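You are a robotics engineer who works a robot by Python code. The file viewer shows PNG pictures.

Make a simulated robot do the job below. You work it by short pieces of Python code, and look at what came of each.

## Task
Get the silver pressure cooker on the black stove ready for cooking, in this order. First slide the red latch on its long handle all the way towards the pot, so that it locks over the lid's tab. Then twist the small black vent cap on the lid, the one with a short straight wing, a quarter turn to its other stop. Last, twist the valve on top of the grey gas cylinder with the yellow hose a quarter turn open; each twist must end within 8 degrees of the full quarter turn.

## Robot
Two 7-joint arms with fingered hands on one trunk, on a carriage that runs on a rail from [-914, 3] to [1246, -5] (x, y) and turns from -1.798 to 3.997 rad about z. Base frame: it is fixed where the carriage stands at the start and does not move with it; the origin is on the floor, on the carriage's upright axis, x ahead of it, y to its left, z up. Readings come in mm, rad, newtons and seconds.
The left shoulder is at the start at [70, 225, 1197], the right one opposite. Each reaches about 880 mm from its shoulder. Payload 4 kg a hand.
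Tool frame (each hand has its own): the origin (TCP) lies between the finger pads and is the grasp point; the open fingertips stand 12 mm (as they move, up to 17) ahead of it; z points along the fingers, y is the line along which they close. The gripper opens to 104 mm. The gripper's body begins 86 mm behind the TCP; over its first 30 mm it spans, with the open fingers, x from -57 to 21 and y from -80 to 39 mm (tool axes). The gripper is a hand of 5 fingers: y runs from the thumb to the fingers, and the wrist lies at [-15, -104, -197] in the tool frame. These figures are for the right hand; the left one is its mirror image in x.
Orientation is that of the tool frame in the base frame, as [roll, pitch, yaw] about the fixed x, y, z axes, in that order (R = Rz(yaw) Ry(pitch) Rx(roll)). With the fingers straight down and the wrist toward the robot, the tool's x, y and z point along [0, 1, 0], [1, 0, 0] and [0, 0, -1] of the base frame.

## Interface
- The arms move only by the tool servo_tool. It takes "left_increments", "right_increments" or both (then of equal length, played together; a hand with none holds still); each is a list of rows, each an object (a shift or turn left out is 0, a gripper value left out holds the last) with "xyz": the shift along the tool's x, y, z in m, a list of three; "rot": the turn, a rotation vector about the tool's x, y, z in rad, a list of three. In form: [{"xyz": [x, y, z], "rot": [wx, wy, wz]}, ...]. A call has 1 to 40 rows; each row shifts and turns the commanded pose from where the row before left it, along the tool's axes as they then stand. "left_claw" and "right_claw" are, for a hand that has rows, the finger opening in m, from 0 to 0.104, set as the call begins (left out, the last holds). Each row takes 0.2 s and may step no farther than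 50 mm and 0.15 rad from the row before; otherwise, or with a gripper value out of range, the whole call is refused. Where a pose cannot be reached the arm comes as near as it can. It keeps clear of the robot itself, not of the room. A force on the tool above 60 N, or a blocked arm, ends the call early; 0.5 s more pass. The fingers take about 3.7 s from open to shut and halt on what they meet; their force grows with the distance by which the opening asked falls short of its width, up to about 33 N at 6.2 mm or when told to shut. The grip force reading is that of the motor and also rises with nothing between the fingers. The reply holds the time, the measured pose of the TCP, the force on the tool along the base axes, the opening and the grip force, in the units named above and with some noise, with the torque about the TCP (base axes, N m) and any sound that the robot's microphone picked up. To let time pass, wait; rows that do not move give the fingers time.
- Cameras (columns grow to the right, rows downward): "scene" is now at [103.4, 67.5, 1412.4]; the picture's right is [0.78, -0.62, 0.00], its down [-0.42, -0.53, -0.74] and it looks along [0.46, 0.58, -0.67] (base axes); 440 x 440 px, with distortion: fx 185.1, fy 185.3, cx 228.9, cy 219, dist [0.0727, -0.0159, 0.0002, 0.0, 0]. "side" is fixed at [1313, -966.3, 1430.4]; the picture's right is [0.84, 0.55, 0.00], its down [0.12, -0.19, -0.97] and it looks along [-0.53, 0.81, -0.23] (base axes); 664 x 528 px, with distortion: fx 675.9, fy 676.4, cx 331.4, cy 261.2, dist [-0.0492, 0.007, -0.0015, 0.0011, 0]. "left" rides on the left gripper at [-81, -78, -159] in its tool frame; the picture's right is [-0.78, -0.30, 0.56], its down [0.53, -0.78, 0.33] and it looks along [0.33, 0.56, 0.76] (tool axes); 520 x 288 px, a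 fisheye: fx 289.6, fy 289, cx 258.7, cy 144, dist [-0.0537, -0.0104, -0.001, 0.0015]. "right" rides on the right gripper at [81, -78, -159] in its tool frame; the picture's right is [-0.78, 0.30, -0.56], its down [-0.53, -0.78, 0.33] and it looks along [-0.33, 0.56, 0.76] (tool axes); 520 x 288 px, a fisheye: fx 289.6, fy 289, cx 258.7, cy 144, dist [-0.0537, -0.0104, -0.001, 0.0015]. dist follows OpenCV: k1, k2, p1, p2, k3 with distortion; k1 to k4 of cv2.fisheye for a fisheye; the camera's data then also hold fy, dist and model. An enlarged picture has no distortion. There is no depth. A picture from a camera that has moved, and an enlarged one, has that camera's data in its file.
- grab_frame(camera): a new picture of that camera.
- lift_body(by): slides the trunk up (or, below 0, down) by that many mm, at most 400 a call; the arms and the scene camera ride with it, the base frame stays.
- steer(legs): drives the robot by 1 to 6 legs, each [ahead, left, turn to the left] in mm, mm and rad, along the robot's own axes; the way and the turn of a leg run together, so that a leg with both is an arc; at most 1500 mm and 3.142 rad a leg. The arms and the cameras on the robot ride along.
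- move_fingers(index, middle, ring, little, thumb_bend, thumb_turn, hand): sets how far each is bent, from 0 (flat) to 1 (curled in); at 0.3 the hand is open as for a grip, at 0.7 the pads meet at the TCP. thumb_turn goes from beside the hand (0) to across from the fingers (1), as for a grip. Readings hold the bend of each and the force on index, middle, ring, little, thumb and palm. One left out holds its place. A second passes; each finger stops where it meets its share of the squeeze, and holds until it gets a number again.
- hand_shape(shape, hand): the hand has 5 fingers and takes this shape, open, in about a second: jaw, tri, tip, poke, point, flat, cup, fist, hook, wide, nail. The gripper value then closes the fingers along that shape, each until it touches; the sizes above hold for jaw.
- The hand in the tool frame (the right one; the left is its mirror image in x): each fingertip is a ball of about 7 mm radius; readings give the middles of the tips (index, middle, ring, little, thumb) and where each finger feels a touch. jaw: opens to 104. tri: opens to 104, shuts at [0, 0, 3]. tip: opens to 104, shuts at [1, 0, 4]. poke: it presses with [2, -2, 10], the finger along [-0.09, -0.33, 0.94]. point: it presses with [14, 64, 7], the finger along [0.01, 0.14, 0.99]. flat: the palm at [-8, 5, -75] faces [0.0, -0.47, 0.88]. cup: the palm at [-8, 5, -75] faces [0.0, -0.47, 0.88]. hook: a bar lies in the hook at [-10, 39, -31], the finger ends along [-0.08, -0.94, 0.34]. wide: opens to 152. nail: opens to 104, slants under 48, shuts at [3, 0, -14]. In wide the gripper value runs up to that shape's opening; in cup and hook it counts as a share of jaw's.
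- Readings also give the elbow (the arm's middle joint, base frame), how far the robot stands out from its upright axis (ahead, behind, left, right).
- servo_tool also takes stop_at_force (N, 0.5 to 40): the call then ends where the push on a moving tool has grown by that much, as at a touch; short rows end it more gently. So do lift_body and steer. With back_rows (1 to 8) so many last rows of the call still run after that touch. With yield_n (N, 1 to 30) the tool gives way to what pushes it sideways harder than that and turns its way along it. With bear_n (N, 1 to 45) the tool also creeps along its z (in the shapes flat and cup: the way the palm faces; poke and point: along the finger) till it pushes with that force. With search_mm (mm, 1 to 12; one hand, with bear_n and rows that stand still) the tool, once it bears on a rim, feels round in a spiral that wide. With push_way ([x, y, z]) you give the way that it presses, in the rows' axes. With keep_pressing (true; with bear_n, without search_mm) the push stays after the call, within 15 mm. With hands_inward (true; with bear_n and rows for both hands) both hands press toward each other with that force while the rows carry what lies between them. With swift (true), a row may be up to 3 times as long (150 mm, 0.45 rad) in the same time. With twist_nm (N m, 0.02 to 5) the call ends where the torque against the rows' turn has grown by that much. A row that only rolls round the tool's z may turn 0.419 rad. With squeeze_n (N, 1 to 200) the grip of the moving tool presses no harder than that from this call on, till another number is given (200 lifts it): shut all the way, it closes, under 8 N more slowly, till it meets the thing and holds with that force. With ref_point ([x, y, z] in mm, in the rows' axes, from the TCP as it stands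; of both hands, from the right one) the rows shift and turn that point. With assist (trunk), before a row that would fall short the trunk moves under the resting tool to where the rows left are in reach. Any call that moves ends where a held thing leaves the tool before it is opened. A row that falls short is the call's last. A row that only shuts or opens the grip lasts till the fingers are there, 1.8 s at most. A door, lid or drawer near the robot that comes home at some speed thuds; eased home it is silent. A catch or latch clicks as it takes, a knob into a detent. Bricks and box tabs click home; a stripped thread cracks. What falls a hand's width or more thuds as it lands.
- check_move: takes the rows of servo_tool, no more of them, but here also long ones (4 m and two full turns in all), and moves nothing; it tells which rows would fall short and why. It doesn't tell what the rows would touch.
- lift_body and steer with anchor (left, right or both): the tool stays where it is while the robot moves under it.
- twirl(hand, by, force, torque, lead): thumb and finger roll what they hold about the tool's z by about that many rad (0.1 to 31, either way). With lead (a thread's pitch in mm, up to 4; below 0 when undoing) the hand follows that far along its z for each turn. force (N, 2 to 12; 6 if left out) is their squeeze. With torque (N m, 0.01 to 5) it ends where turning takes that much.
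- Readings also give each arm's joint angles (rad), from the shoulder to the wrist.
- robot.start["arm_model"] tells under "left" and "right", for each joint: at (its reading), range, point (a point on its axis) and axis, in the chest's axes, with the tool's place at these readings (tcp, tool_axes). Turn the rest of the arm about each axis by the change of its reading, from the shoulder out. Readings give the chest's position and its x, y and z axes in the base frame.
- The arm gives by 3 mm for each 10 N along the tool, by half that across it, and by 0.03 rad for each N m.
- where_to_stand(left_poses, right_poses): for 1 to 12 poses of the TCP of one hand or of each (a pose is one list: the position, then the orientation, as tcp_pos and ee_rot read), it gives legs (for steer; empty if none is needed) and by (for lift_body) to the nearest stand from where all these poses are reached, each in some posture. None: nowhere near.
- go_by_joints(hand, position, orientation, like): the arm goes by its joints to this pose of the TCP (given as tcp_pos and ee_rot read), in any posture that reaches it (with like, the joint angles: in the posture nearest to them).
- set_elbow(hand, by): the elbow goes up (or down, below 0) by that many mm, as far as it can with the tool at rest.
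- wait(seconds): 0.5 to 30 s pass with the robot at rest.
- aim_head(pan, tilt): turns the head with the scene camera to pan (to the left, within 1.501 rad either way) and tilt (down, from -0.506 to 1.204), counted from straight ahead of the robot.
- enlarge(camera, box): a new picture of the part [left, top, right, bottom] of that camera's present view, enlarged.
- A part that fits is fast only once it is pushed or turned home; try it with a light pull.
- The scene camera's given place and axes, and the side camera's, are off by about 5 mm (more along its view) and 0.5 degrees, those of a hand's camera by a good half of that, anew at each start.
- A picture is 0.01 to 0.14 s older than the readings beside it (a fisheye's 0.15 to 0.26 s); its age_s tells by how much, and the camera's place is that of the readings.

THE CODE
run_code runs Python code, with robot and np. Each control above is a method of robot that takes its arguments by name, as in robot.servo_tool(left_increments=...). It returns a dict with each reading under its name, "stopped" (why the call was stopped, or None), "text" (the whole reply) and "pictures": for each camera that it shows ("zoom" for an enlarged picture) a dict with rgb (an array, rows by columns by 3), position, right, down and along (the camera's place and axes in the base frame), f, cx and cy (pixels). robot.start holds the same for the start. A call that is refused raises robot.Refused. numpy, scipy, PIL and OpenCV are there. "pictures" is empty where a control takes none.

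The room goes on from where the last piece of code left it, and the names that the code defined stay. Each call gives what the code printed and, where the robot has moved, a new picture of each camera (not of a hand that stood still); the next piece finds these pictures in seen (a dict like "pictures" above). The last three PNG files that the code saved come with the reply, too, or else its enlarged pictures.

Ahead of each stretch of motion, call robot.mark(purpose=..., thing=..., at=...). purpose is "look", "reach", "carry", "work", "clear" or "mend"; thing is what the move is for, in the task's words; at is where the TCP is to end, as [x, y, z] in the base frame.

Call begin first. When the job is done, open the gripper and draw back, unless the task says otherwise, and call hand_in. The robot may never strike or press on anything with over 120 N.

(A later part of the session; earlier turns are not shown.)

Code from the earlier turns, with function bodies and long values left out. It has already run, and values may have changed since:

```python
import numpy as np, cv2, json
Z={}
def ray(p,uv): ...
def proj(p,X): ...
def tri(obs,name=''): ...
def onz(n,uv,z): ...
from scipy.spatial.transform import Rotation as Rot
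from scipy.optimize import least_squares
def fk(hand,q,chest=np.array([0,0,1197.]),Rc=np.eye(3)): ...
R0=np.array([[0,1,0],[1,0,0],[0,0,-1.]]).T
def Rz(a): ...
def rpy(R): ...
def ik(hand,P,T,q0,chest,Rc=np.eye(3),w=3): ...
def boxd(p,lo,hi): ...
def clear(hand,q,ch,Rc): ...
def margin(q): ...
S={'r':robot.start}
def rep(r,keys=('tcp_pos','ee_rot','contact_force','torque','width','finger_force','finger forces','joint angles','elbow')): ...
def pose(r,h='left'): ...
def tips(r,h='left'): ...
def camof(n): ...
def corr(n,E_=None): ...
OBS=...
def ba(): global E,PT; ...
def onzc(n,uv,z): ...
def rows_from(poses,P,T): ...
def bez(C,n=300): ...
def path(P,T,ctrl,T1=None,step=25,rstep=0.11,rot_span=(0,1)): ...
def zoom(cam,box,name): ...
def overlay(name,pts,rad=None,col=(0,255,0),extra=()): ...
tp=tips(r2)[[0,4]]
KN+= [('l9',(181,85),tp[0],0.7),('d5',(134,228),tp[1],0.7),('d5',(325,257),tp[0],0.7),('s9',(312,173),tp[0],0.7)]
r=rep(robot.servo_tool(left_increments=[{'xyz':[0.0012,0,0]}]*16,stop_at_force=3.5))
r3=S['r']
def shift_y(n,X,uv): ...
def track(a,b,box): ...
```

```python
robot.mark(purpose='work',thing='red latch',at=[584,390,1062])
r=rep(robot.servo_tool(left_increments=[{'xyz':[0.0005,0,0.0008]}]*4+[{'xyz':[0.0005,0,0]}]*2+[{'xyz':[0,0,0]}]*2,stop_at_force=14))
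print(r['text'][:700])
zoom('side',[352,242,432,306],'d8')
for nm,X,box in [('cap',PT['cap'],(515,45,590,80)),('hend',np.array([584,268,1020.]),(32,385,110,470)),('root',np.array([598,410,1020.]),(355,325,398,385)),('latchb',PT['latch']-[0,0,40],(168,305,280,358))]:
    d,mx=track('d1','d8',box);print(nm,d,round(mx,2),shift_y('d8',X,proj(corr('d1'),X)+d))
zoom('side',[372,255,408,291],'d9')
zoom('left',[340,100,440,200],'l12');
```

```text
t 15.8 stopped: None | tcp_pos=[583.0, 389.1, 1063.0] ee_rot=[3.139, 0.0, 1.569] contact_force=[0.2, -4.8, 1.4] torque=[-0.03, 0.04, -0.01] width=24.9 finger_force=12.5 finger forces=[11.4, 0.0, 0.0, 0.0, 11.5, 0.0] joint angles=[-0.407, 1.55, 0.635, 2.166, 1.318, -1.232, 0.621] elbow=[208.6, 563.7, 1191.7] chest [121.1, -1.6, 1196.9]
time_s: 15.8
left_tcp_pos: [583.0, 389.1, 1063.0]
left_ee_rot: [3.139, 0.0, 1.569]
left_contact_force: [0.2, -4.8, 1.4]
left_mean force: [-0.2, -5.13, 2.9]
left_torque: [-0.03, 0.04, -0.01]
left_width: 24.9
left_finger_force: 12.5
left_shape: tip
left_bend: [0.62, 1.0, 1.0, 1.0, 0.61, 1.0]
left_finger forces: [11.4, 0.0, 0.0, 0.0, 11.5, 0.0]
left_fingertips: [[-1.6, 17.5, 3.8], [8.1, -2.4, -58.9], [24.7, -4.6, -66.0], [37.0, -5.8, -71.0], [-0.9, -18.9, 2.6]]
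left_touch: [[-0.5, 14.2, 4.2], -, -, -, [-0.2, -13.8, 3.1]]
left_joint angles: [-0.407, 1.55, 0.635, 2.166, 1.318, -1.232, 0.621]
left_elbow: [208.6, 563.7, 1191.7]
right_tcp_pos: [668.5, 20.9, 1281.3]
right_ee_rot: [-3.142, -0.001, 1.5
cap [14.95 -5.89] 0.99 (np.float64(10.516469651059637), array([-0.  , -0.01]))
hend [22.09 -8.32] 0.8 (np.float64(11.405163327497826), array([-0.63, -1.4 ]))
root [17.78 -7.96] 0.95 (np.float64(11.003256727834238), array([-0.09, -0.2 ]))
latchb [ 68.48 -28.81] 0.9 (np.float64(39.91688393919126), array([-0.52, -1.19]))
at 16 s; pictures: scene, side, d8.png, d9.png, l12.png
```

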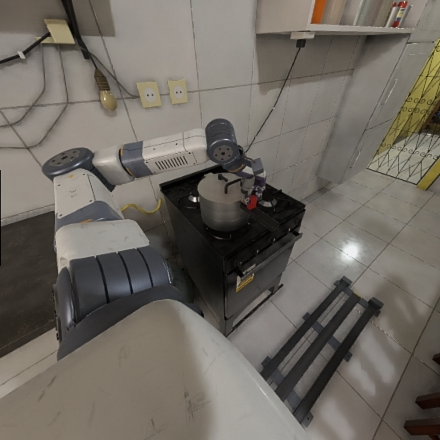

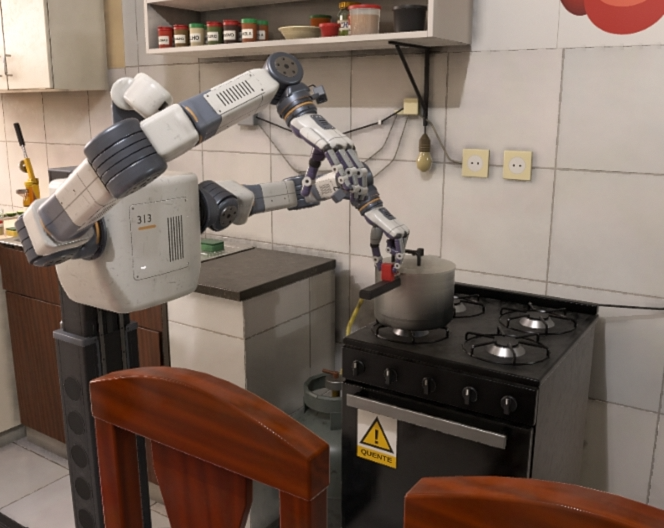

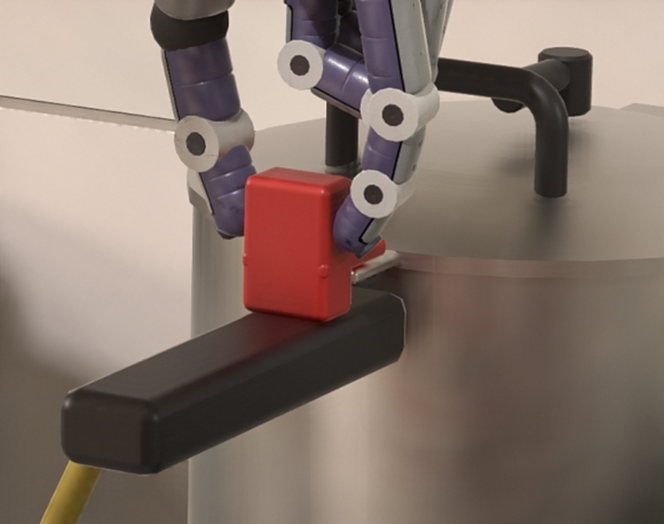

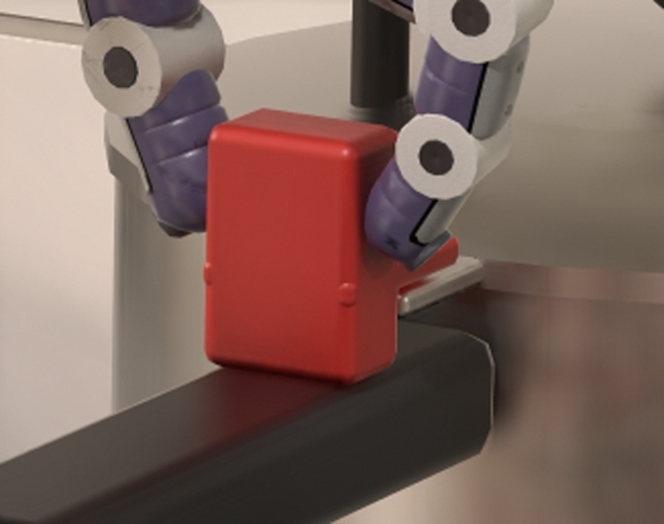

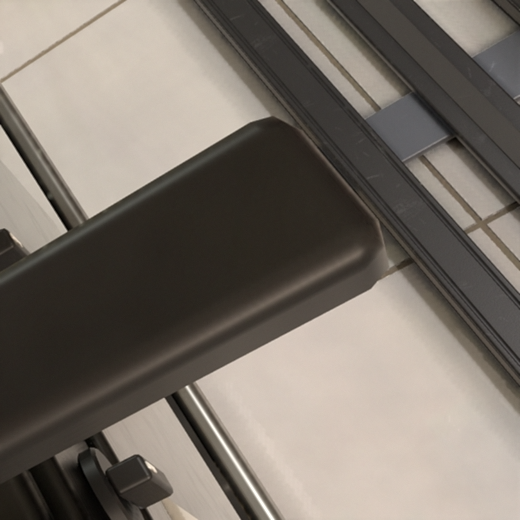

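```python
ba()
capc=PT['cap']+[0,10.6,0];wz=PT['wing'][2]
robot.mark(purpose='clear',thing='red latch',at=[583,389,1064])
r=rep(robot.servo_tool(left_increments=[{'xyz':[0,0,-0.001]},{'xyz':[0,0,-0.001]},{'xyz':[0,0,0]}],left_claw=0.040))
P,T=pose(r)
G=np.array([capc[0]+1.0,capc[1]-27,wz+3.3])
ps=path(P,T,[P+[0,0,100],G+[0,0,95],G],R0,step=24)
print(np.array([p for p,_ in ps]).round())
if r['left_width']>33:
    robot.mark(purpose='reach',thing='black vent cap',at=G.tolist())
    r=rep(robot.servo_tool(left_increments=rows_from(ps,P,T)))
    r4=r;tp=tips(r)[[0,4]];print(G,tp)
    ex=[capc,PT['wing']+[0,10.6,0]]
    zoom('left',[200,145,310,255],'l13');overlay('l13',tp,7,extra=ex)
    zoom('side',[372,232,452,296],'d10');overlay('d10',tp,7,extra=ex)
    zoom('scene',[205,160,247,202],'s12');overlay('s12',tp,7,extra=ex)
```

```text
[[6.3, 2.1, -7.0], [-0.3, 0.6, -3.5], [0.6, -0.4, -1.1], [0.0, 2.2, 1.3]] [[0.21, 0.02, 0.17], [0.1, 0.02, 0.19], [0.12, -0.13, -0.08], [-0.11, 0.01, -0.18]]
latch [ 582.74  349.97 1070.91] [0.4, 0.7, 0.6, 0.7, 0.7, 0.3, 0.8]
tabN [ 571.9   392.43 1041.41] [0.2, 0.6, 0.5, 0.5]
tabF [ 593.94  392.08 1041.35] [0.0, 0.3, 0.5, 0.5, 0.8, 0.1]
cap [ 583.89  550.91 1076.89] [0.4, 0.4, 0.6, 0.3]
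wing [ 584.26  511.1  1070.69] [0.3, 0.5, 0.4, 0.2]
noseN [ 570.31  378.42 1046.63] [0.2, 0.6, 0.6, 0.3]
valve [236.98 700.17 616.64] [0.1, 0.5, 0.6]
notch [234.99 598.87 570.32] [0.1, 0.2, 0.3]
[1.5, 0.3, 0.9, 0.2, 0.3, 0.5, 0.2, 0.3, 0.2, 0.8]
t 18.0 stopped: None | tcp_pos=[584.5, 389.6, 1061.9] ee_rot=[3.141, 0.0, 1.569] contact_force=[0.5, 0.2, 0.3] torque=[0.04, 0.01, -0.01] width=41.0 finger_force=0.0 finger forces=[0.0, 0.0, 0.0, 0.0, 0.1, 0.0] joint angles=[-0.41, 1.553, 0.63, 2.162, 1.318, -1.227, 0.623] elbow=[208.7, 562.9, 1194.5] chest [121.5, -0.3, 1197.8]
[[ 585.  390. 1066.]
 [ 585.  391. 1077.]
 [ 585.  396. 1096.]
 [ 585.  408. 1115.]
 [ 585.  426. 1130.]
 [ 585.  447. 1139.]
 [ 585.  470. 1141.]
 [ 585.  493. 1137.]
 [ 585.  513. 1126.]
 [ 585.  527. 1108.]
 [ 585.  533. 1089.]
 [ 585.  534. 1078.]
 [ 585.  535. 1074.]]
t 21.0 stopped: None | tcp_pos=[584.7, 535.6, 1075.1] ee_rot=[3.141, 0.0, 1.569] contact_force=[1.2, 0.1, -0.6] torque=[-0.01, -0.01, -0.03] width=41.0 finger_force=0.1 finger forces=[0.0, 0.0, 0.0, 0.1, 0.0, 0.0] joint angles=[-0.311, 1.363, 0.728, 1.799, 1.398, -1.368, 0.089] elbow=[188.3, 560.2, 1138.0] chest [121.1, -0.7, 1197.2]
[ 584.89  534.51 1073.99] [[ 611.1   535.55 1070.62]
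 [ 555.8   535.95 1072.88]]
at 21 s; pictures: scene, left, side, l13.png, d10.png, s12.png
```

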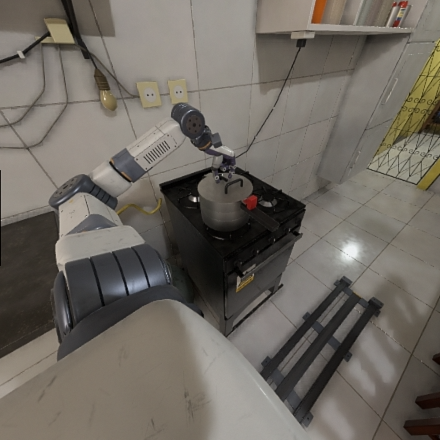

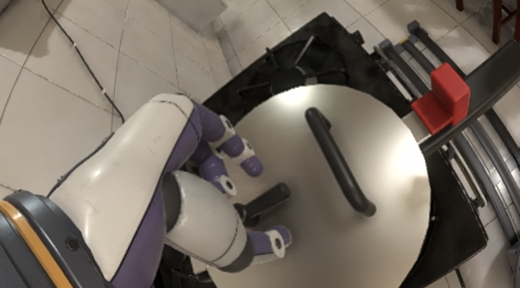

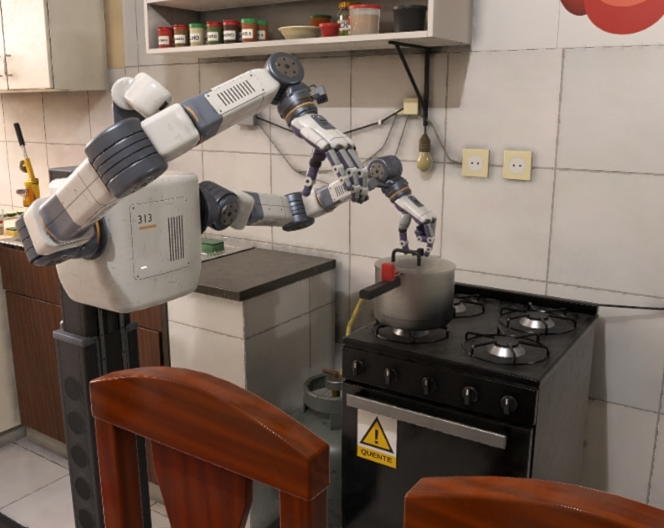

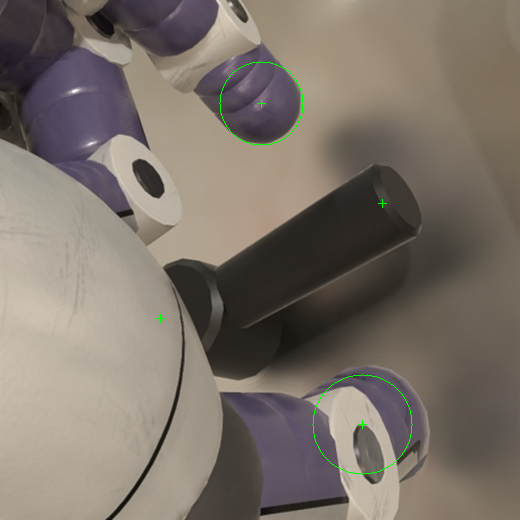

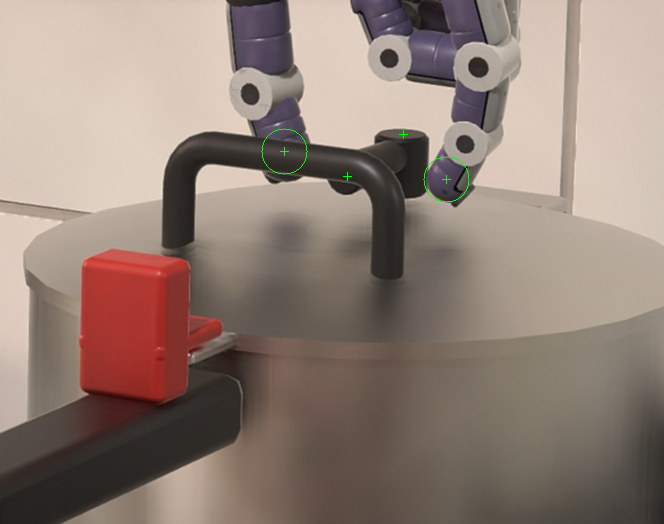

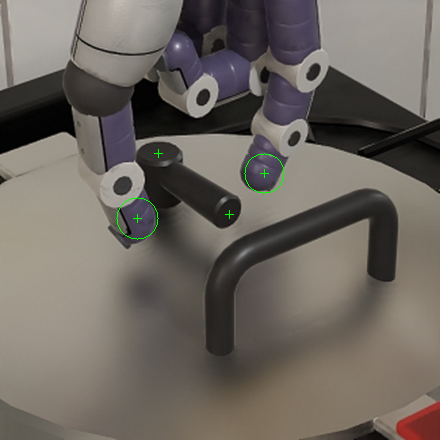

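```python
zoom('left',[395,55,490,160],'l14')
robot.mark(purpose='work',thing='black vent cap',at=[capc[0]+27,capc[1],1074])
r=rep(robot.servo_tool(left_increments=[{'xyz':[-0.0005,0,0.0005]}]+[{'xyz':[0,0,0]}]*3,left_claw=0.0,squeeze_n=8))
print(r['left_fingertips'],r.get('left_touch'),r.get('left_mean force'))
zoom('side',[352,235,462,320],'d11')
def twist(axis_xy,angs,**kw):
    P,T=pose(S['r']);ref=T.T@(np.r_[axis_xy[:2],P[2]]-P);ax=T.T@[0,0,1]
    if 'ref' in kw: ref=np.array(kw.pop('ref'),float)
    print('ref',ref)
    r=rep(robot.servo_tool(left_increments=[{'rot':[float(x) for x in ax*np.radians(a)]} for a in angs],ref_point=[float(x) for x in ref],**kw))
    print(r.get('left_touch'),r.get('left_mean force'));return r
if 8<r['left_width']<16:
    r=twist(capc,[2,3,3.5,3.5],ref=[26.5,-0.8,0],stop_at_force=6)
zoom('side',[352,235,462,320],'d12');
```

```text
t 24.6 stopped: None | tcp_pos=[583.6, 536.0, 1074.7] ee_rot=[-3.141, 0.0, 1.571] contact_force=[-2.5, 0.6, 0.9] torque=[0.02, 0.02, 0.02] width=7.7 finger_force=7.9 finger forces=[5.7, 0.0, 0.0, 0.0, 7.8, 0.0] joint angles=[-0.311, 1.36, 0.728, 1.805, 1.395, -1.37, 0.093] elbow=[187.4, 560.8, 1138.2] chest [120.9, -0.3, 1197.2]
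[[-1.5, 10.0, 3.6], [8.3, -2.5, -58.5], [25.1, -3.9, -66.1], [37.2, -4.5, -70.3], [0.2, -11.0, 3.1]] [[-0.6, 4.4, 2.7], None, None, None, [-0.2, -5.9, 1.4]] [-1.09, 0.38, 0.11]
at 25 s; pictures: scene, left, side, l14.png, d11.png, d12.png
```

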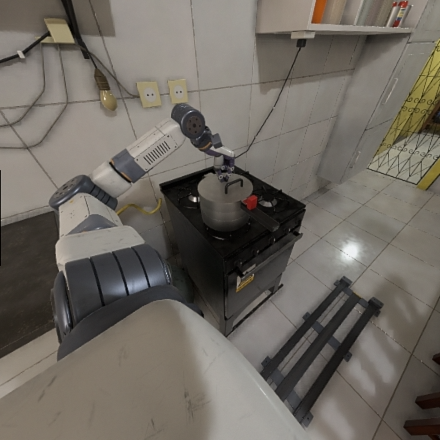

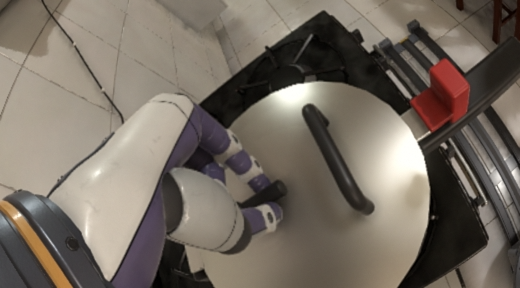

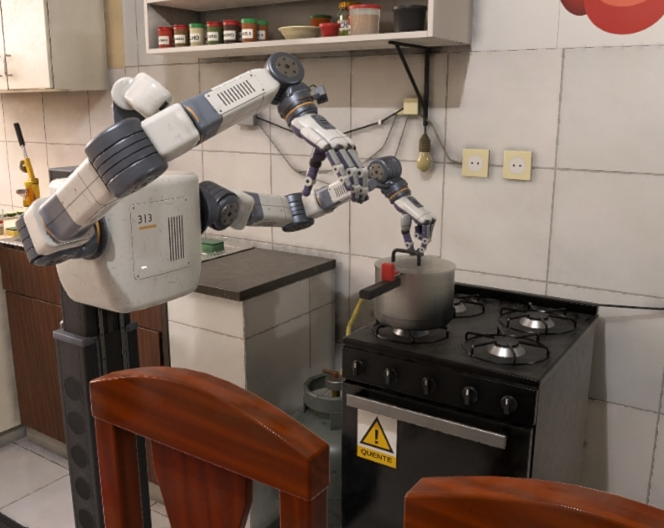

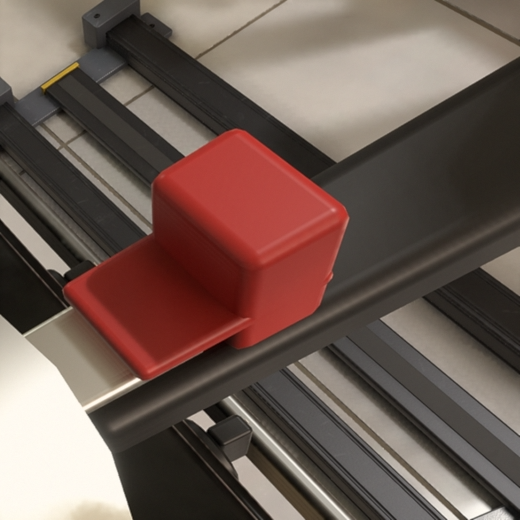

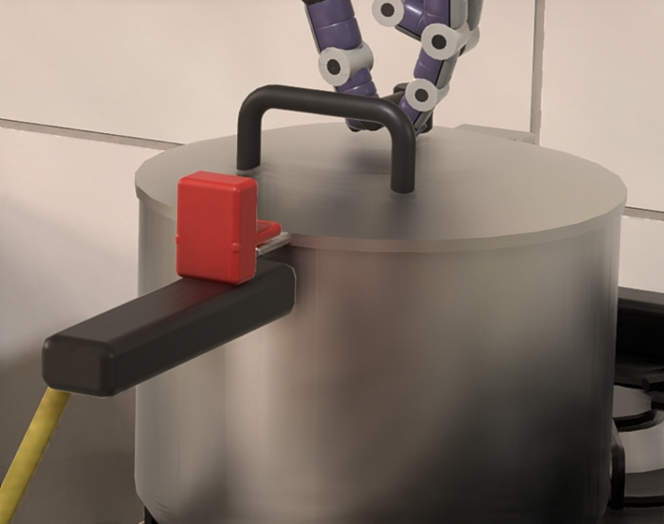

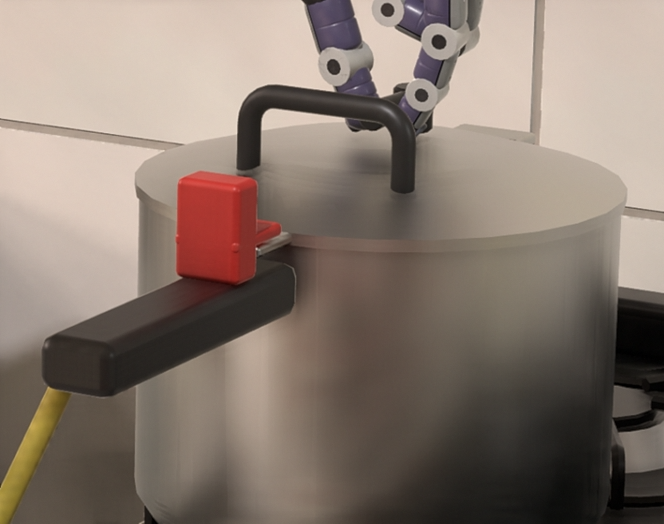

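```python
r5=S['r'];tp=tips(r5)[[0,4]]
zoom('left',[395,55,490,160],'l16')
zoom('left',[200,145,310,255],'l15');overlay('l15',tp,7,extra=ex)
zoom('side',[372,232,452,296],'d13');overlay('d13',tp,7,extra=ex)
zoom('scene',[205,160,247,202],'s13');overlay('s13',tp,7,extra=ex)
for nm,a,b,box in [('latch','d10','d13',(72,240,200,410)),('foot2','d10','d13',(360,220,415,290)),('foot1','d10','d13',(150,160,205,260)),('rear tab','d10','d13',(500,170,590,215)),('bar','s12','s13',(195,240,330,365)),('bar2','s12','s13',(335,180,410,290)),('rear','s12','s13',(8,135,80,185)),('l latch','l14','l16',(150,120,360,340)),('l bg','l14','l16',(20,20,130,110))]:
    try: print(nm,track(a,b,box))
    except Exception as e: print(nm,e)
```

```text
latch (array([0.01, 0.01], dtype=float32), 0.9946503639221191)
foot2 (array([0.04, 0.02], dtype=float32), 0.9859911799430847)
foot1 (array([0.01, 0.02], dtype=float32), 0.9991832375526428)
rear tab (array([ 0.  , -0.01], dtype=float32), 0.9969780445098877)
bar (array([1.06, 0.06], dtype=float32), 0.934873104095459)
bar2 (array([ 0.97, -0.06], dtype=float32), 0.992203414440155)
rear (array([ 0.27, -0.02], dtype=float32), 0.9430149793624878)
l latch (array([-5.75, -8.15], dtype=float32), 0.6099696755409241)
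l bg (array([ 0.87, -2.66], dtype=float32), 0.9313867092132568)
at 25 s; pictures: l15.png, d13.png, s13.png
```

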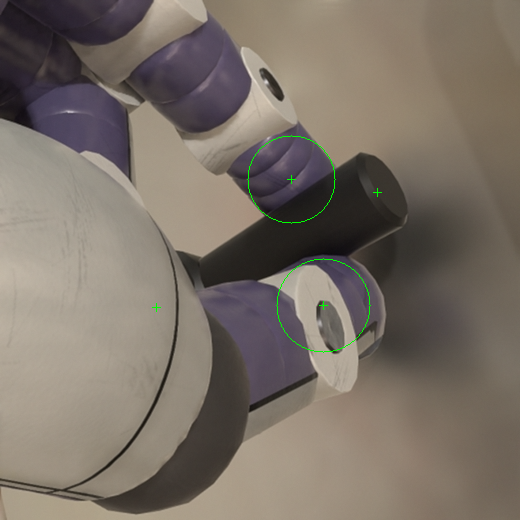

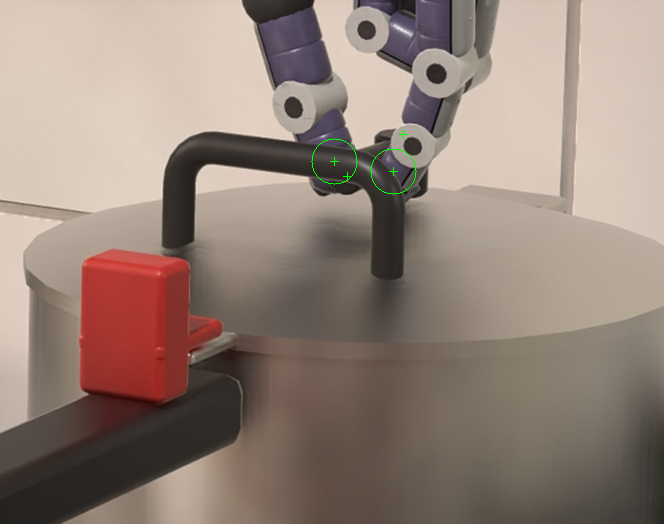

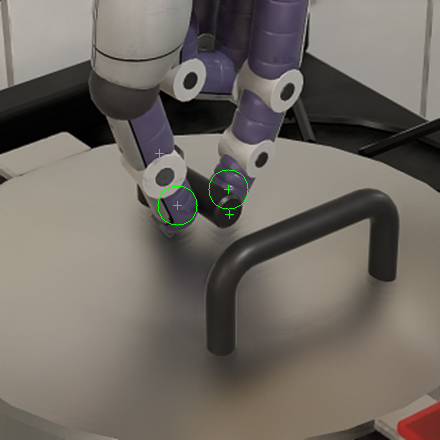

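```python
REF=[25.5,-0.4,0]
r=twist(capc,[2,3,3.5,3.5],ref=REF,stop_at_force=6)
def potcheck(n):
    zoom('side',[372,232,452,296],'d'+n)
    zoom('scene',[205,160,247,202],'s'+n)
    zoom('left',[200,145,310,255],'l'+n)
    for nm,a,b,box in [('latch','d10','d'+n,(72,240,200,410)),('foot2','d10','d'+n,(360,220,415,290)),('foot1','d10','d'+n,(150,160,205,260)),('bar','s12','s'+n,(195,240,330,365)),('bar2','s12','s'+n,(335,180,410,290))]:
        try: print(nm,track(a,b,box))
        except Exception as e: print(nm,e)
potcheck('20')
```

```text
ref [25.5 -0.4  0. ]
t 25.8 stopped: None | tcp_pos=[588.0, 534.1, 1074.4] ee_rot=[-3.139, 0.005, 1.777] contact_force=[-2.2, 1.2, 0.0] torque=[-0.02, 0.0, -0.02] width=6.7 finger_force=7.8 finger forces=[6.3, 0.0, 0.0, 0.1, 7.7, 0.1] joint angles=[-0.318, 1.382, 0.705, 1.855, 1.271, -1.377, 0.356] elbow=[189.0, 560.9, 1146.7] chest [121.0, -1.1, 1198.8]
[[-0.7, 5.1, 2.7], None, None, None, [0.1, -6.3, 1.4]] None
latch (array([ 0.59, -0.79], dtype=float32), 0.8002353310585022)
foot2 (array([5.91, 0.97], dtype=float32), 0.969642698764801)
foot1 (array([8.34, 0.75], dtype=float32), 0.9263531565666199)
bar (array([ 4.07, -2.88], dtype=float32), 0.8962986469268799)
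bar2 (array([ 6.88, -2.11], dtype=float32), 0.9662907123565674)
at 26 s; pictures: scene, left, side, d20.png, s20.png, l20.png
```

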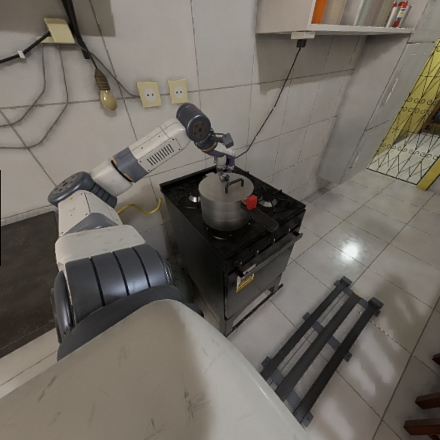

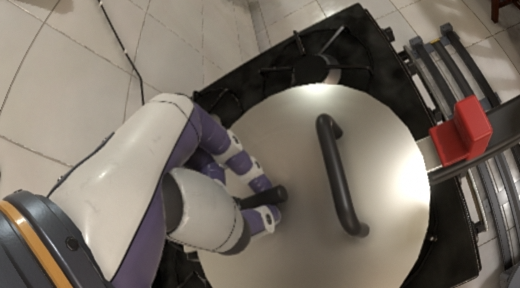

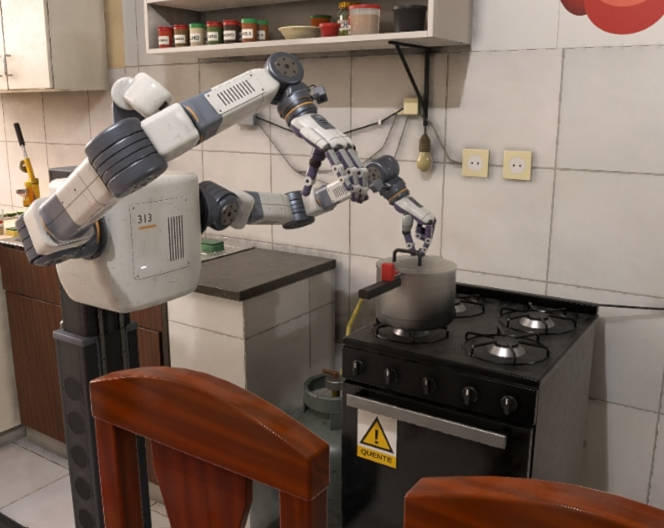

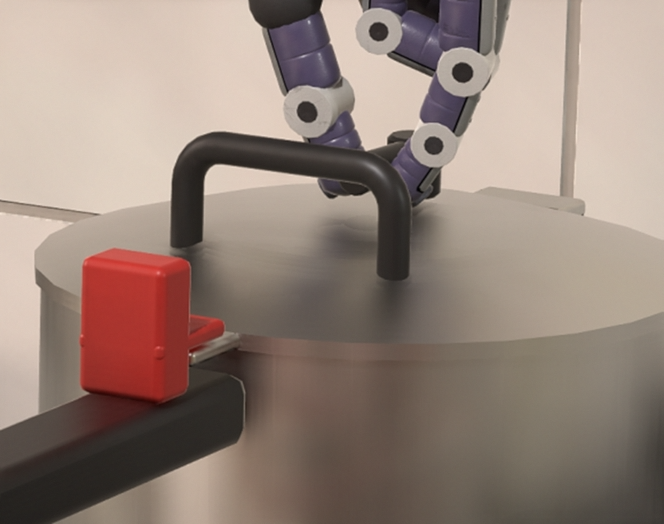

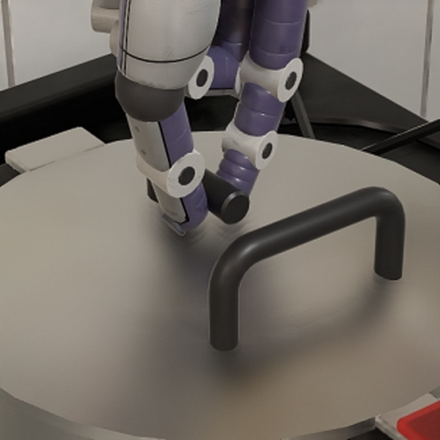

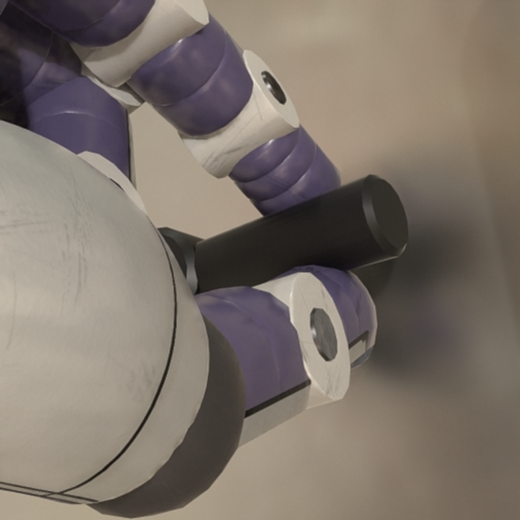

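```python
# rigid planar fit of the pot from tracked features in the fixed side camera
FE={'latch':(np.array([583,389.9,1050.]),(72,240,200,410)),'foot2':(np.array([620,480,1055.]),(360,220,415,290)),'foot1':(np.array([548,480,1060.]),(150,160,205,260)),'rear':(np.array([604,645,1045.]),(500,170,590,215))}
def potfit(n,keys=None):
    obs=[]
    for k,(X,box) in FE.items():
        if keys and k not in keys: continue
        d,mx=track('d10',n,box)
        if mx>0.7: obs.append((k,X,d))
    c=np.r_[capc[:2],0]
    def f(x): return np.concatenate([(proj(corr(n),Rz(x[2])@(X-c)+c+[x[0],x[1],0])-proj(corr('d10'),X)-d) for k,X,d in obs])
    s=least_squares(f,[0,0,0.]);print('pot',[o[0] for o in obs],s.x[:2],np.degrees(s.x[2]).round(2),s.fun);return s.x
x=potfit('d20',['latch','foot1','foot2'])
ax=capc+[x[0],x[1],0]
P,T=pose(S['r']);print(ax,P)
ps=[]
for f in (0.15,0.38,0.62,0.85,1):
    Pn=np.r_[ax[:2],P[2]]+Rz(np.radians(-12*f))@np.r_[(P-ax)[:2],0]
    ps.append((Pn,Rz(np.radians(-24*f))@T))
robot.mark(purpose='work',thing='black vent cap',at=[ax[0]-26,ax[1],1074])
r=rep(robot.servo_tool(left_increments=rows_from(ps,P,T),stop_at_force=8))
potcheck('21');x=potfit('d21',['latch','foot1','foot2'])
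```

```text
pot ['latch', 'foot2', 'foot1'] [4.15 0.4 ] -1.4 [ 0.02  0.43 -0.04  0.22  0.02 -0.71]
[ 588.04  561.91 1076.89] [ 588.   534.1 1074.4]
t 27.2 stopped: None | tcp_pos=[583.3, 535.9, 1073.2] ee_rot=[3.14, 0.002, 1.36] contact_force=[0.6, 1.8, 0.5] torque=[0.05, 0.01, 0.0] width=8.7 finger_force=7.9 finger forces=[6.4, 0.0, 0.0, 0.0, 6.5, 0.0] joint angles=[-0.271, 1.368, 0.691, 1.723, 1.541, -1.367, -0.173] elbow=[191.1, 559.4, 1142.9] chest [122.0, -0.3, 1197.0]
latch (array([ 0.59, -0.82], dtype=float32), 0.7867527008056641)
foot2 (array([6.58, 1.05], dtype=float32), 0.9275853633880615)
foot1 (array([9.29, 0.71], dtype=float32), 0.9344640970230103)
bar (array([ 2.23, -3.1 ], dtype=float32), 0.868409276008606)
bar2 (array([ 5.87, -2.77], dtype=float32), 0.9529707431793213)
pot ['latch', 'foot2', 'foot1'] [4.63 0.47] -1.58 [ 0.04  0.38 -0.07  0.25  0.03 -0.69]
at 27 s; pictures: scene, left, side, d21.png, s21.png, l21.png
```

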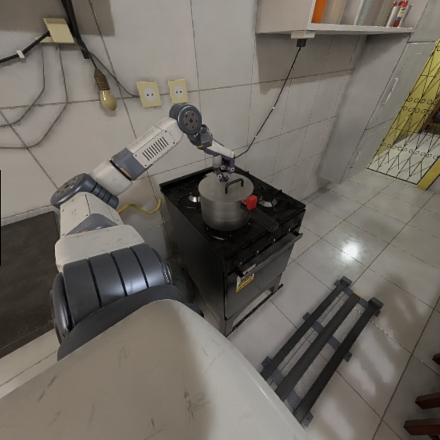

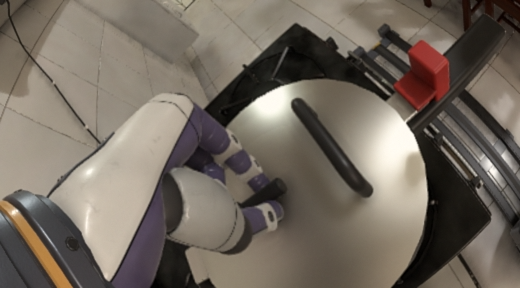

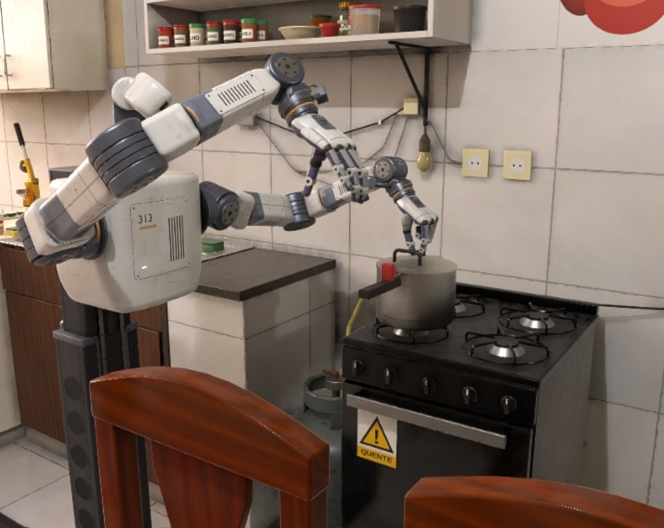

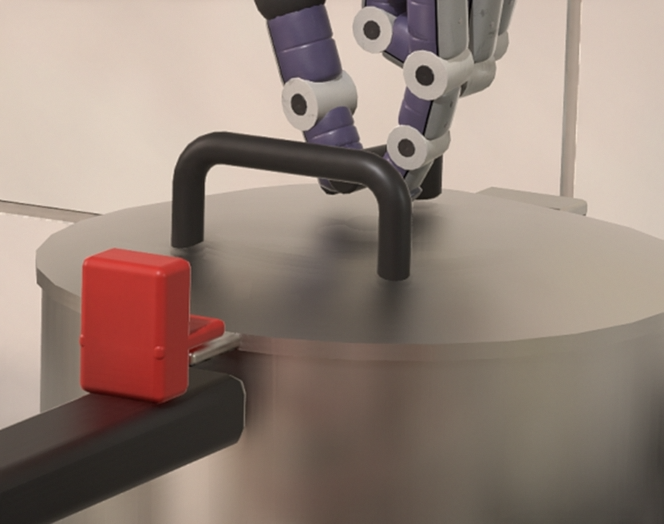

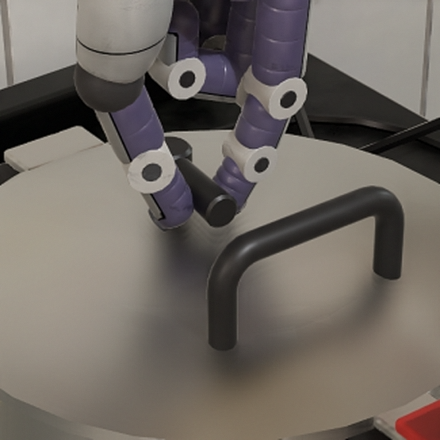

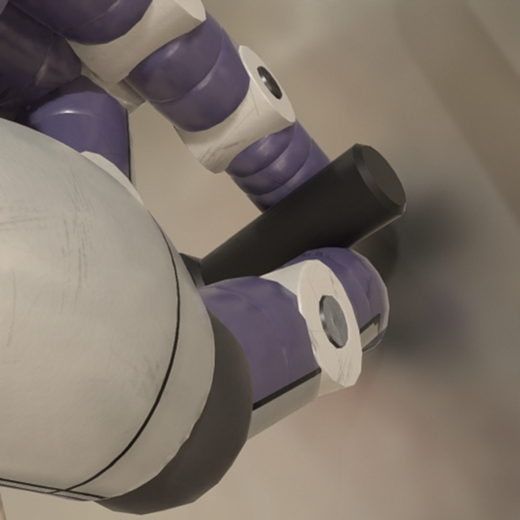

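```python
ax=capc+[x[0],x[1],0]
P,T=pose(S['r'])
ref=np.array([26.3,-0.4,0]);print(T.T@(ax-P))
A=P+T@ref
angs=-np.array([3,5,6.5,7,7,7,7,7,7,6.5,5.5,4.5,3.5,2.5,1.5]);print(angs.sum())
ps=[(A+Rz(np.radians(a))@(P-A),Rz(np.radians(a))@T) for a in np.cumsum(angs)]
rows=rows_from(ps,P,T)
c=robot.check_move(left_increments=rows)['text'];print(c)
if c.startswith('every row'):
    r=twist(ax,angs,ref=ref,stop_at_force=8)
    potcheck('22');x=potfit('d22',['latch','foot1','foot2'])
```

```text
[26.59 -0.35 -3.75]
-80.5
every row is in reach
left fingertips at the last pose, as now bent (base frame): [[560.0, 551.0, 1071.0], [570.0, 564.0, 1133.0], [587.0, 565.0, 1140.0], [599.0, 565.0, 1144.0], [561.0, 572.0, 1073.0]]
ref [26.3 -0.4  0. ]
t 30.5 stopped: None | tcp_pos=[563.2, 560.5, 1074.2] ee_rot=[3.139, 0.005, -0.04] contact_force=[0.9, -2.6, 0.3] torque=[-0.01, 0.01, 0.02] width=8.7 finger_force=8.2 finger forces=[7.9, 0.0, 0.0, 0.1, 6.0, 0.0] joint angles=[-0.717, 1.92, 0.531, 1.03, 2.513, -1.763, -1.906] elbow=[288.7, 541.9, 1281.6] chest [122.2, -0.6, 1197.4]
[[-1.4, 5.3, 3.6], None, None, None, [-1.6, -5.5, 0.7]] None
latch (array([ 2.1 , -0.79], dtype=float32), 0.8490325808525085)
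foot2 (array([-202.03,  -35.9 ], dtype=float32), 0.8623128533363342)
foot1 (array([ 6.99, -1.16], dtype=float32), 0.9495559334754944)
bar (array([-1.31, -7.98], dtype=float32), 0.8562911748886108)
bar2 (array([ 0.64, -7.23], dtype=float32), 0.938417911529541)
pot ['latch', 'foot2', 'foot1'] [-57.27   8.36] 15.14 [ -16.61  -14.56  120.59    7.63 -104.58  -13.36]
at 31 s; pictures: scene, left, side, d22.png, s22.png, l22.png
```

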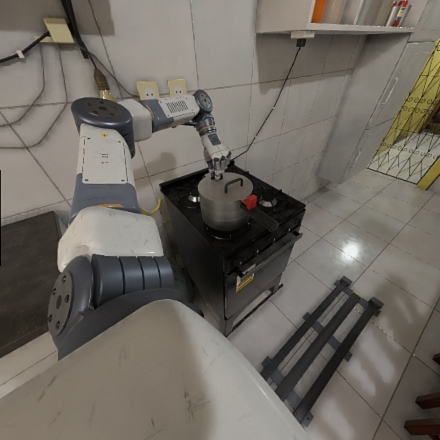

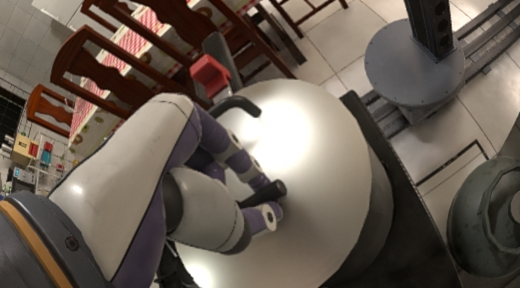

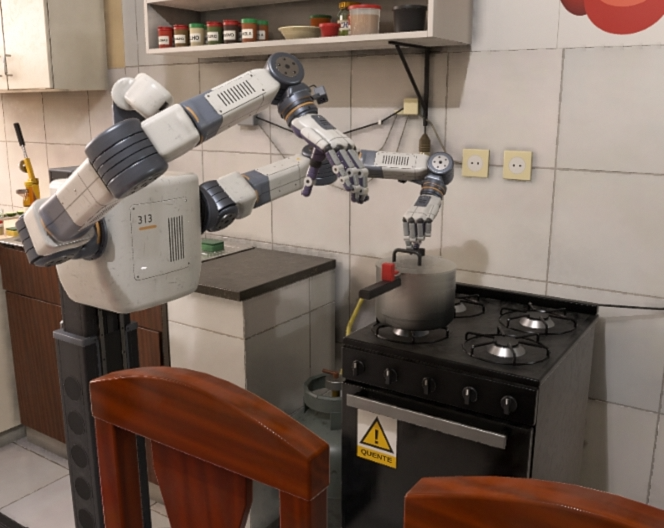

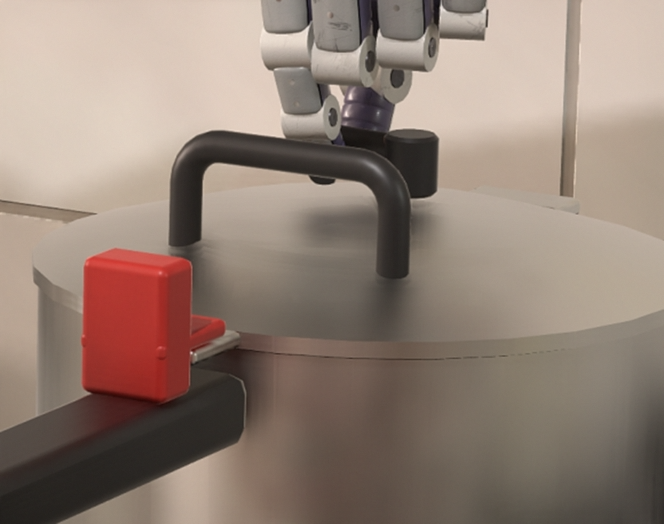

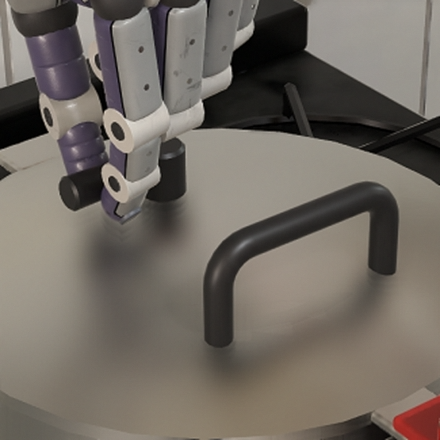

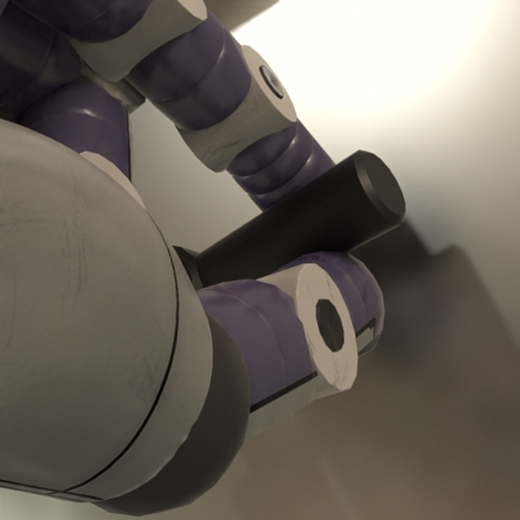

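```python
r6=S['r']
val=PT['valve'].copy();val[2]=614
def Rx(a): return Rot.from_euler('x',a).as_matrix()
def sim(ps,q,ch,Rc=np.eye(3),verbose=False):
    worst={};mm=9;me=0
    for Pn,Tn in ps:
        q,e=ik('left',Pn,Tn,q,ch,Rc);c=clear('left',q,ch,Rc);mm=min(mm,margin(q));me=max(me,e)
        for k in c: worst[k]=min(worst.get(k,1e9),c[k])
        if verbose: print(Pn.round(),q,fk('left',q,ch,Rc)[2][3].round(),round(e,1),{k:int(v) for k,v in c.items() if v<90})
    k=min(worst,key=worst.get)
    return q,f"[{k} {worst[k]:.0f} m{mm:.2f} e{me:.0f}]"
def arc(A,P,T,angs): return [(A+Rz(np.radians(a))@(P-A),Rz(np.radians(a))@T) for a in angs]
P,T=pose(r6);q0=np.array(r6['left_joint angles'])
for tilt in (0,12):
  Tv=Rz(np.pi/2)@R0@Rx(np.radians(-tilt));Gv=val+[-31,0,0]
  print('tilt',tilt,'wrist off',Tv@[15,-104,-197])
  H=np.array([260,660,1050.])
  B=bez([P,P+[0,0,110],np.array([400,600,1150.]),H],20)[1:]
  ps1=[(b,Rz(np.radians(-92+182*f))@R0@Rx(np.radians(-tilt*f))) for b,f in zip(B,np.clip(np.linspace(-0.15,1,19),0,1))]
  q1,s=sim(ps1,q0,np.array([121,0,1197.]));print(s,q1,fk('left',q1,np.array([121,0,1197.]))[2][3])
  for x0 in (121,220,300,350):
    q=q1
    for xx in np.linspace(121,x0,5): q,_=ik('left',H,Tv,q,np.array([xx,0,1197.]))
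    ch=np.array([x0,0,1197.])
    q2,s2=sim(path(H,Tv,[Gv+[0,0,250],Gv],step=45),q,ch)
    qa,sa=sim(arc(val,Gv,Tv,np.arange(15,91,15)),q2,ch)
    qb,sb=sim(arc(val,Gv,Tv,-np.arange(15,91,15)),q2,ch)
    print(x0,s2,q2,fk('left',q2,ch)[2][3].round(),'ccw',sa,'cw',sb)
```

```text
tilt 0 wrist off [ -15. -104.  197.]
[counter 54 m0.00 e0] [-0.79  0.75  1.56  2.19  0.68 -2.01  0.89] [  23.06  470.99 1031.8 ]
121 [counter -18 m0.02 e0] [-0.53  0.27  0.94  1.38  0.13 -0.79  0.81] [ 38. 332. 912.] ccw [counter 27 m0.37 e0] cw [counter -50 m0.32 e0]
220 [counter 41 m0.08 e0] [-0.49  0.14  1.28  1.33  0.34 -0.72  0.31] [138. 292. 900.] ccw [stove 56 m0.48 e0] cw [counter 5 m0.10 e5]
300 [counter 76 m0.15 e0] [-0.47  0.13  1.52  1.22  0.55 -0.7  -0.09] [218. 288. 899.] ccw [stove -15 m0.49 e0] cw [counter 9 m0.09 e24]
350 [counter 76 m0.19 e0] [-0.48  0.16  1.66  1.11  0.67 -0.71 -0.32] [265. 297. 903.] ccw [stove -46 m0.53 e0] cw [counter 14 m0.09 e39]
tilt 12 wrist off [ -15.   -142.69  171.07]
[counter -4 m0.01 e0] [-0.43  0.62  1.42  2.33  0.26 -2.    0.59] [ 83.71 439.44 955.11]
121 [counter -5 m0.03 e0] [-0.31  0.06  1.18  1.41 -0.16 -0.58  0.63] [ 94. 264. 873.] ccw [stove 17 m0.41 e0] cw [counter -55 m0.09 e8]
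220 [counter 54 m0.11 e0] [-0.29  0.01  1.5   1.36  0.28 -0.5   0.01] [195. 248. 871.] ccw [stove -18 m0.39 e0] cw [counter -26 m0.09 e26]
300 [counter 76 m0.16 e0] [-0.29  0.04  1.75  1.25  0.64 -0.54 -0.48] [271. 259. 873.] ccw [stove -55 m0.10 e0] cw [counter -22 m0.09 e47]
350 [counter 76 m0.20 e0] [-0.29  0.1   1.92  1.15  0.8  -0.61 -0.75] [318. 277. 876.] ccw [pot -59 m0.00 e0] cw [counter -12 m0.09 e64]
at 31 s; pictures: none, as the robot has not moved
```

```python
for tilt in (-10,):
 for H in (np.array([260,700,1020.]),np.array([250,690,960.])):
  Tv=Rz(np.pi/2)@R0@Rx(np.radians(-tilt));Gv=val+[-31,0,0]
  print('tilt',tilt,'wrist off',Tv@[15,-104,-197],H)
  B=bez([P,P+[0,0,110],np.array([H[0],660,1200.]),H],24)[1:]
  ps1=[(b,Rz(np.radians(-92+182*f))@R0@Rx(np.radians(-tilt*f))) for b,f in zip(B,np.clip(np.linspace(-0.15,1,23),0,1))]
  q1,s=sim(ps1,q0,np.array([121,0,1197.]));print(s,q1,fk('left',q1,np.array([121,0,1197.]))[2][3])
  for x0 in (190,230,270):
    q=q1
    for xx in np.linspace(121,x0,5): q,_=ik('left',H,Tv,q,np.array([xx,0,1197.]))
    ch=np.array([x0,0,1197.])
    q2,s2=sim(path(H,Tv,[Gv+[0,0,250],Gv],step=45),q,ch)
    qa,sa=sim(arc(val,Gv,Tv,np.arange(15,91,15)),q2,ch)
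    qb,sb=sim(arc(val,Gv,Tv,-np.arange(15,91,15)),q2,ch)
    print(x0,s2,q2,fk('left',q2,ch)[2][3].round(),'ccw',sa,'cw',sb)
```

```text
tilt -10 wrist off [-15.   -68.21 212.07] [ 260.  700. 1020.]
[counter 58 m0.00 e0] [-0.71  0.8   1.52  1.92  0.7  -1.98  0.77] [  46.93  483.38 1028.21]
190 [counter 18 m0.05 e0] [-0.49  0.26  1.21  1.27  0.4  -0.92  0.35] [115. 331. 908.] ccw [counter 56 m0.47 e0] cw [counter 2 m0.52 e0]
230 [counter 41 m0.07 e0] [-0.49  0.24  1.33  1.24  0.45 -0.91  0.2 ] [152. 324. 907.] ccw [counter 77 m0.52 e0] cw [counter 31 m0.40 e0]
270 [counter 63 m0.09 e0] [-0.49  0.23  1.43  1.18  0.5  -0.9   0.05] [189. 321. 907.] ccw [stove 55 m0.57 e0] cw [counter 40 m0.13 e1]
tilt -10 wrist off [-15.   -68.21 212.07] [250. 690. 960.]
[counter 17 m0.00 e0] [-0.62  0.65  1.42  1.97  0.59 -1.9   0.71] [ 43.01 446.26 984.52]
190 [counter 21 m0.16 e0] [-0.46  0.25  1.24  1.27  0.38 -0.93  0.32] [121. 328. 904.] ccw [counter 60 m0.48 e0] cw [counter 6 m0.52 e0]
230 [counter 43 m0.19 e0] [-0.47  0.23  1.34  1.24  0.44 -0.91  0.18] [156. 323. 904.] ccw [counter 80 m0.52 e0] cw [counter 33 m0.40 e0]
270 [counter 63 m0.21 e0] [-0.48  0.23  1.44  1.18  0.5  -0.9   0.04] [190. 321. 906.] ccw [stove 54 m0.57 e0] cw [counter 40 m0.13 e1]
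at 31 s; pictures: none, as the robot has not moved
```

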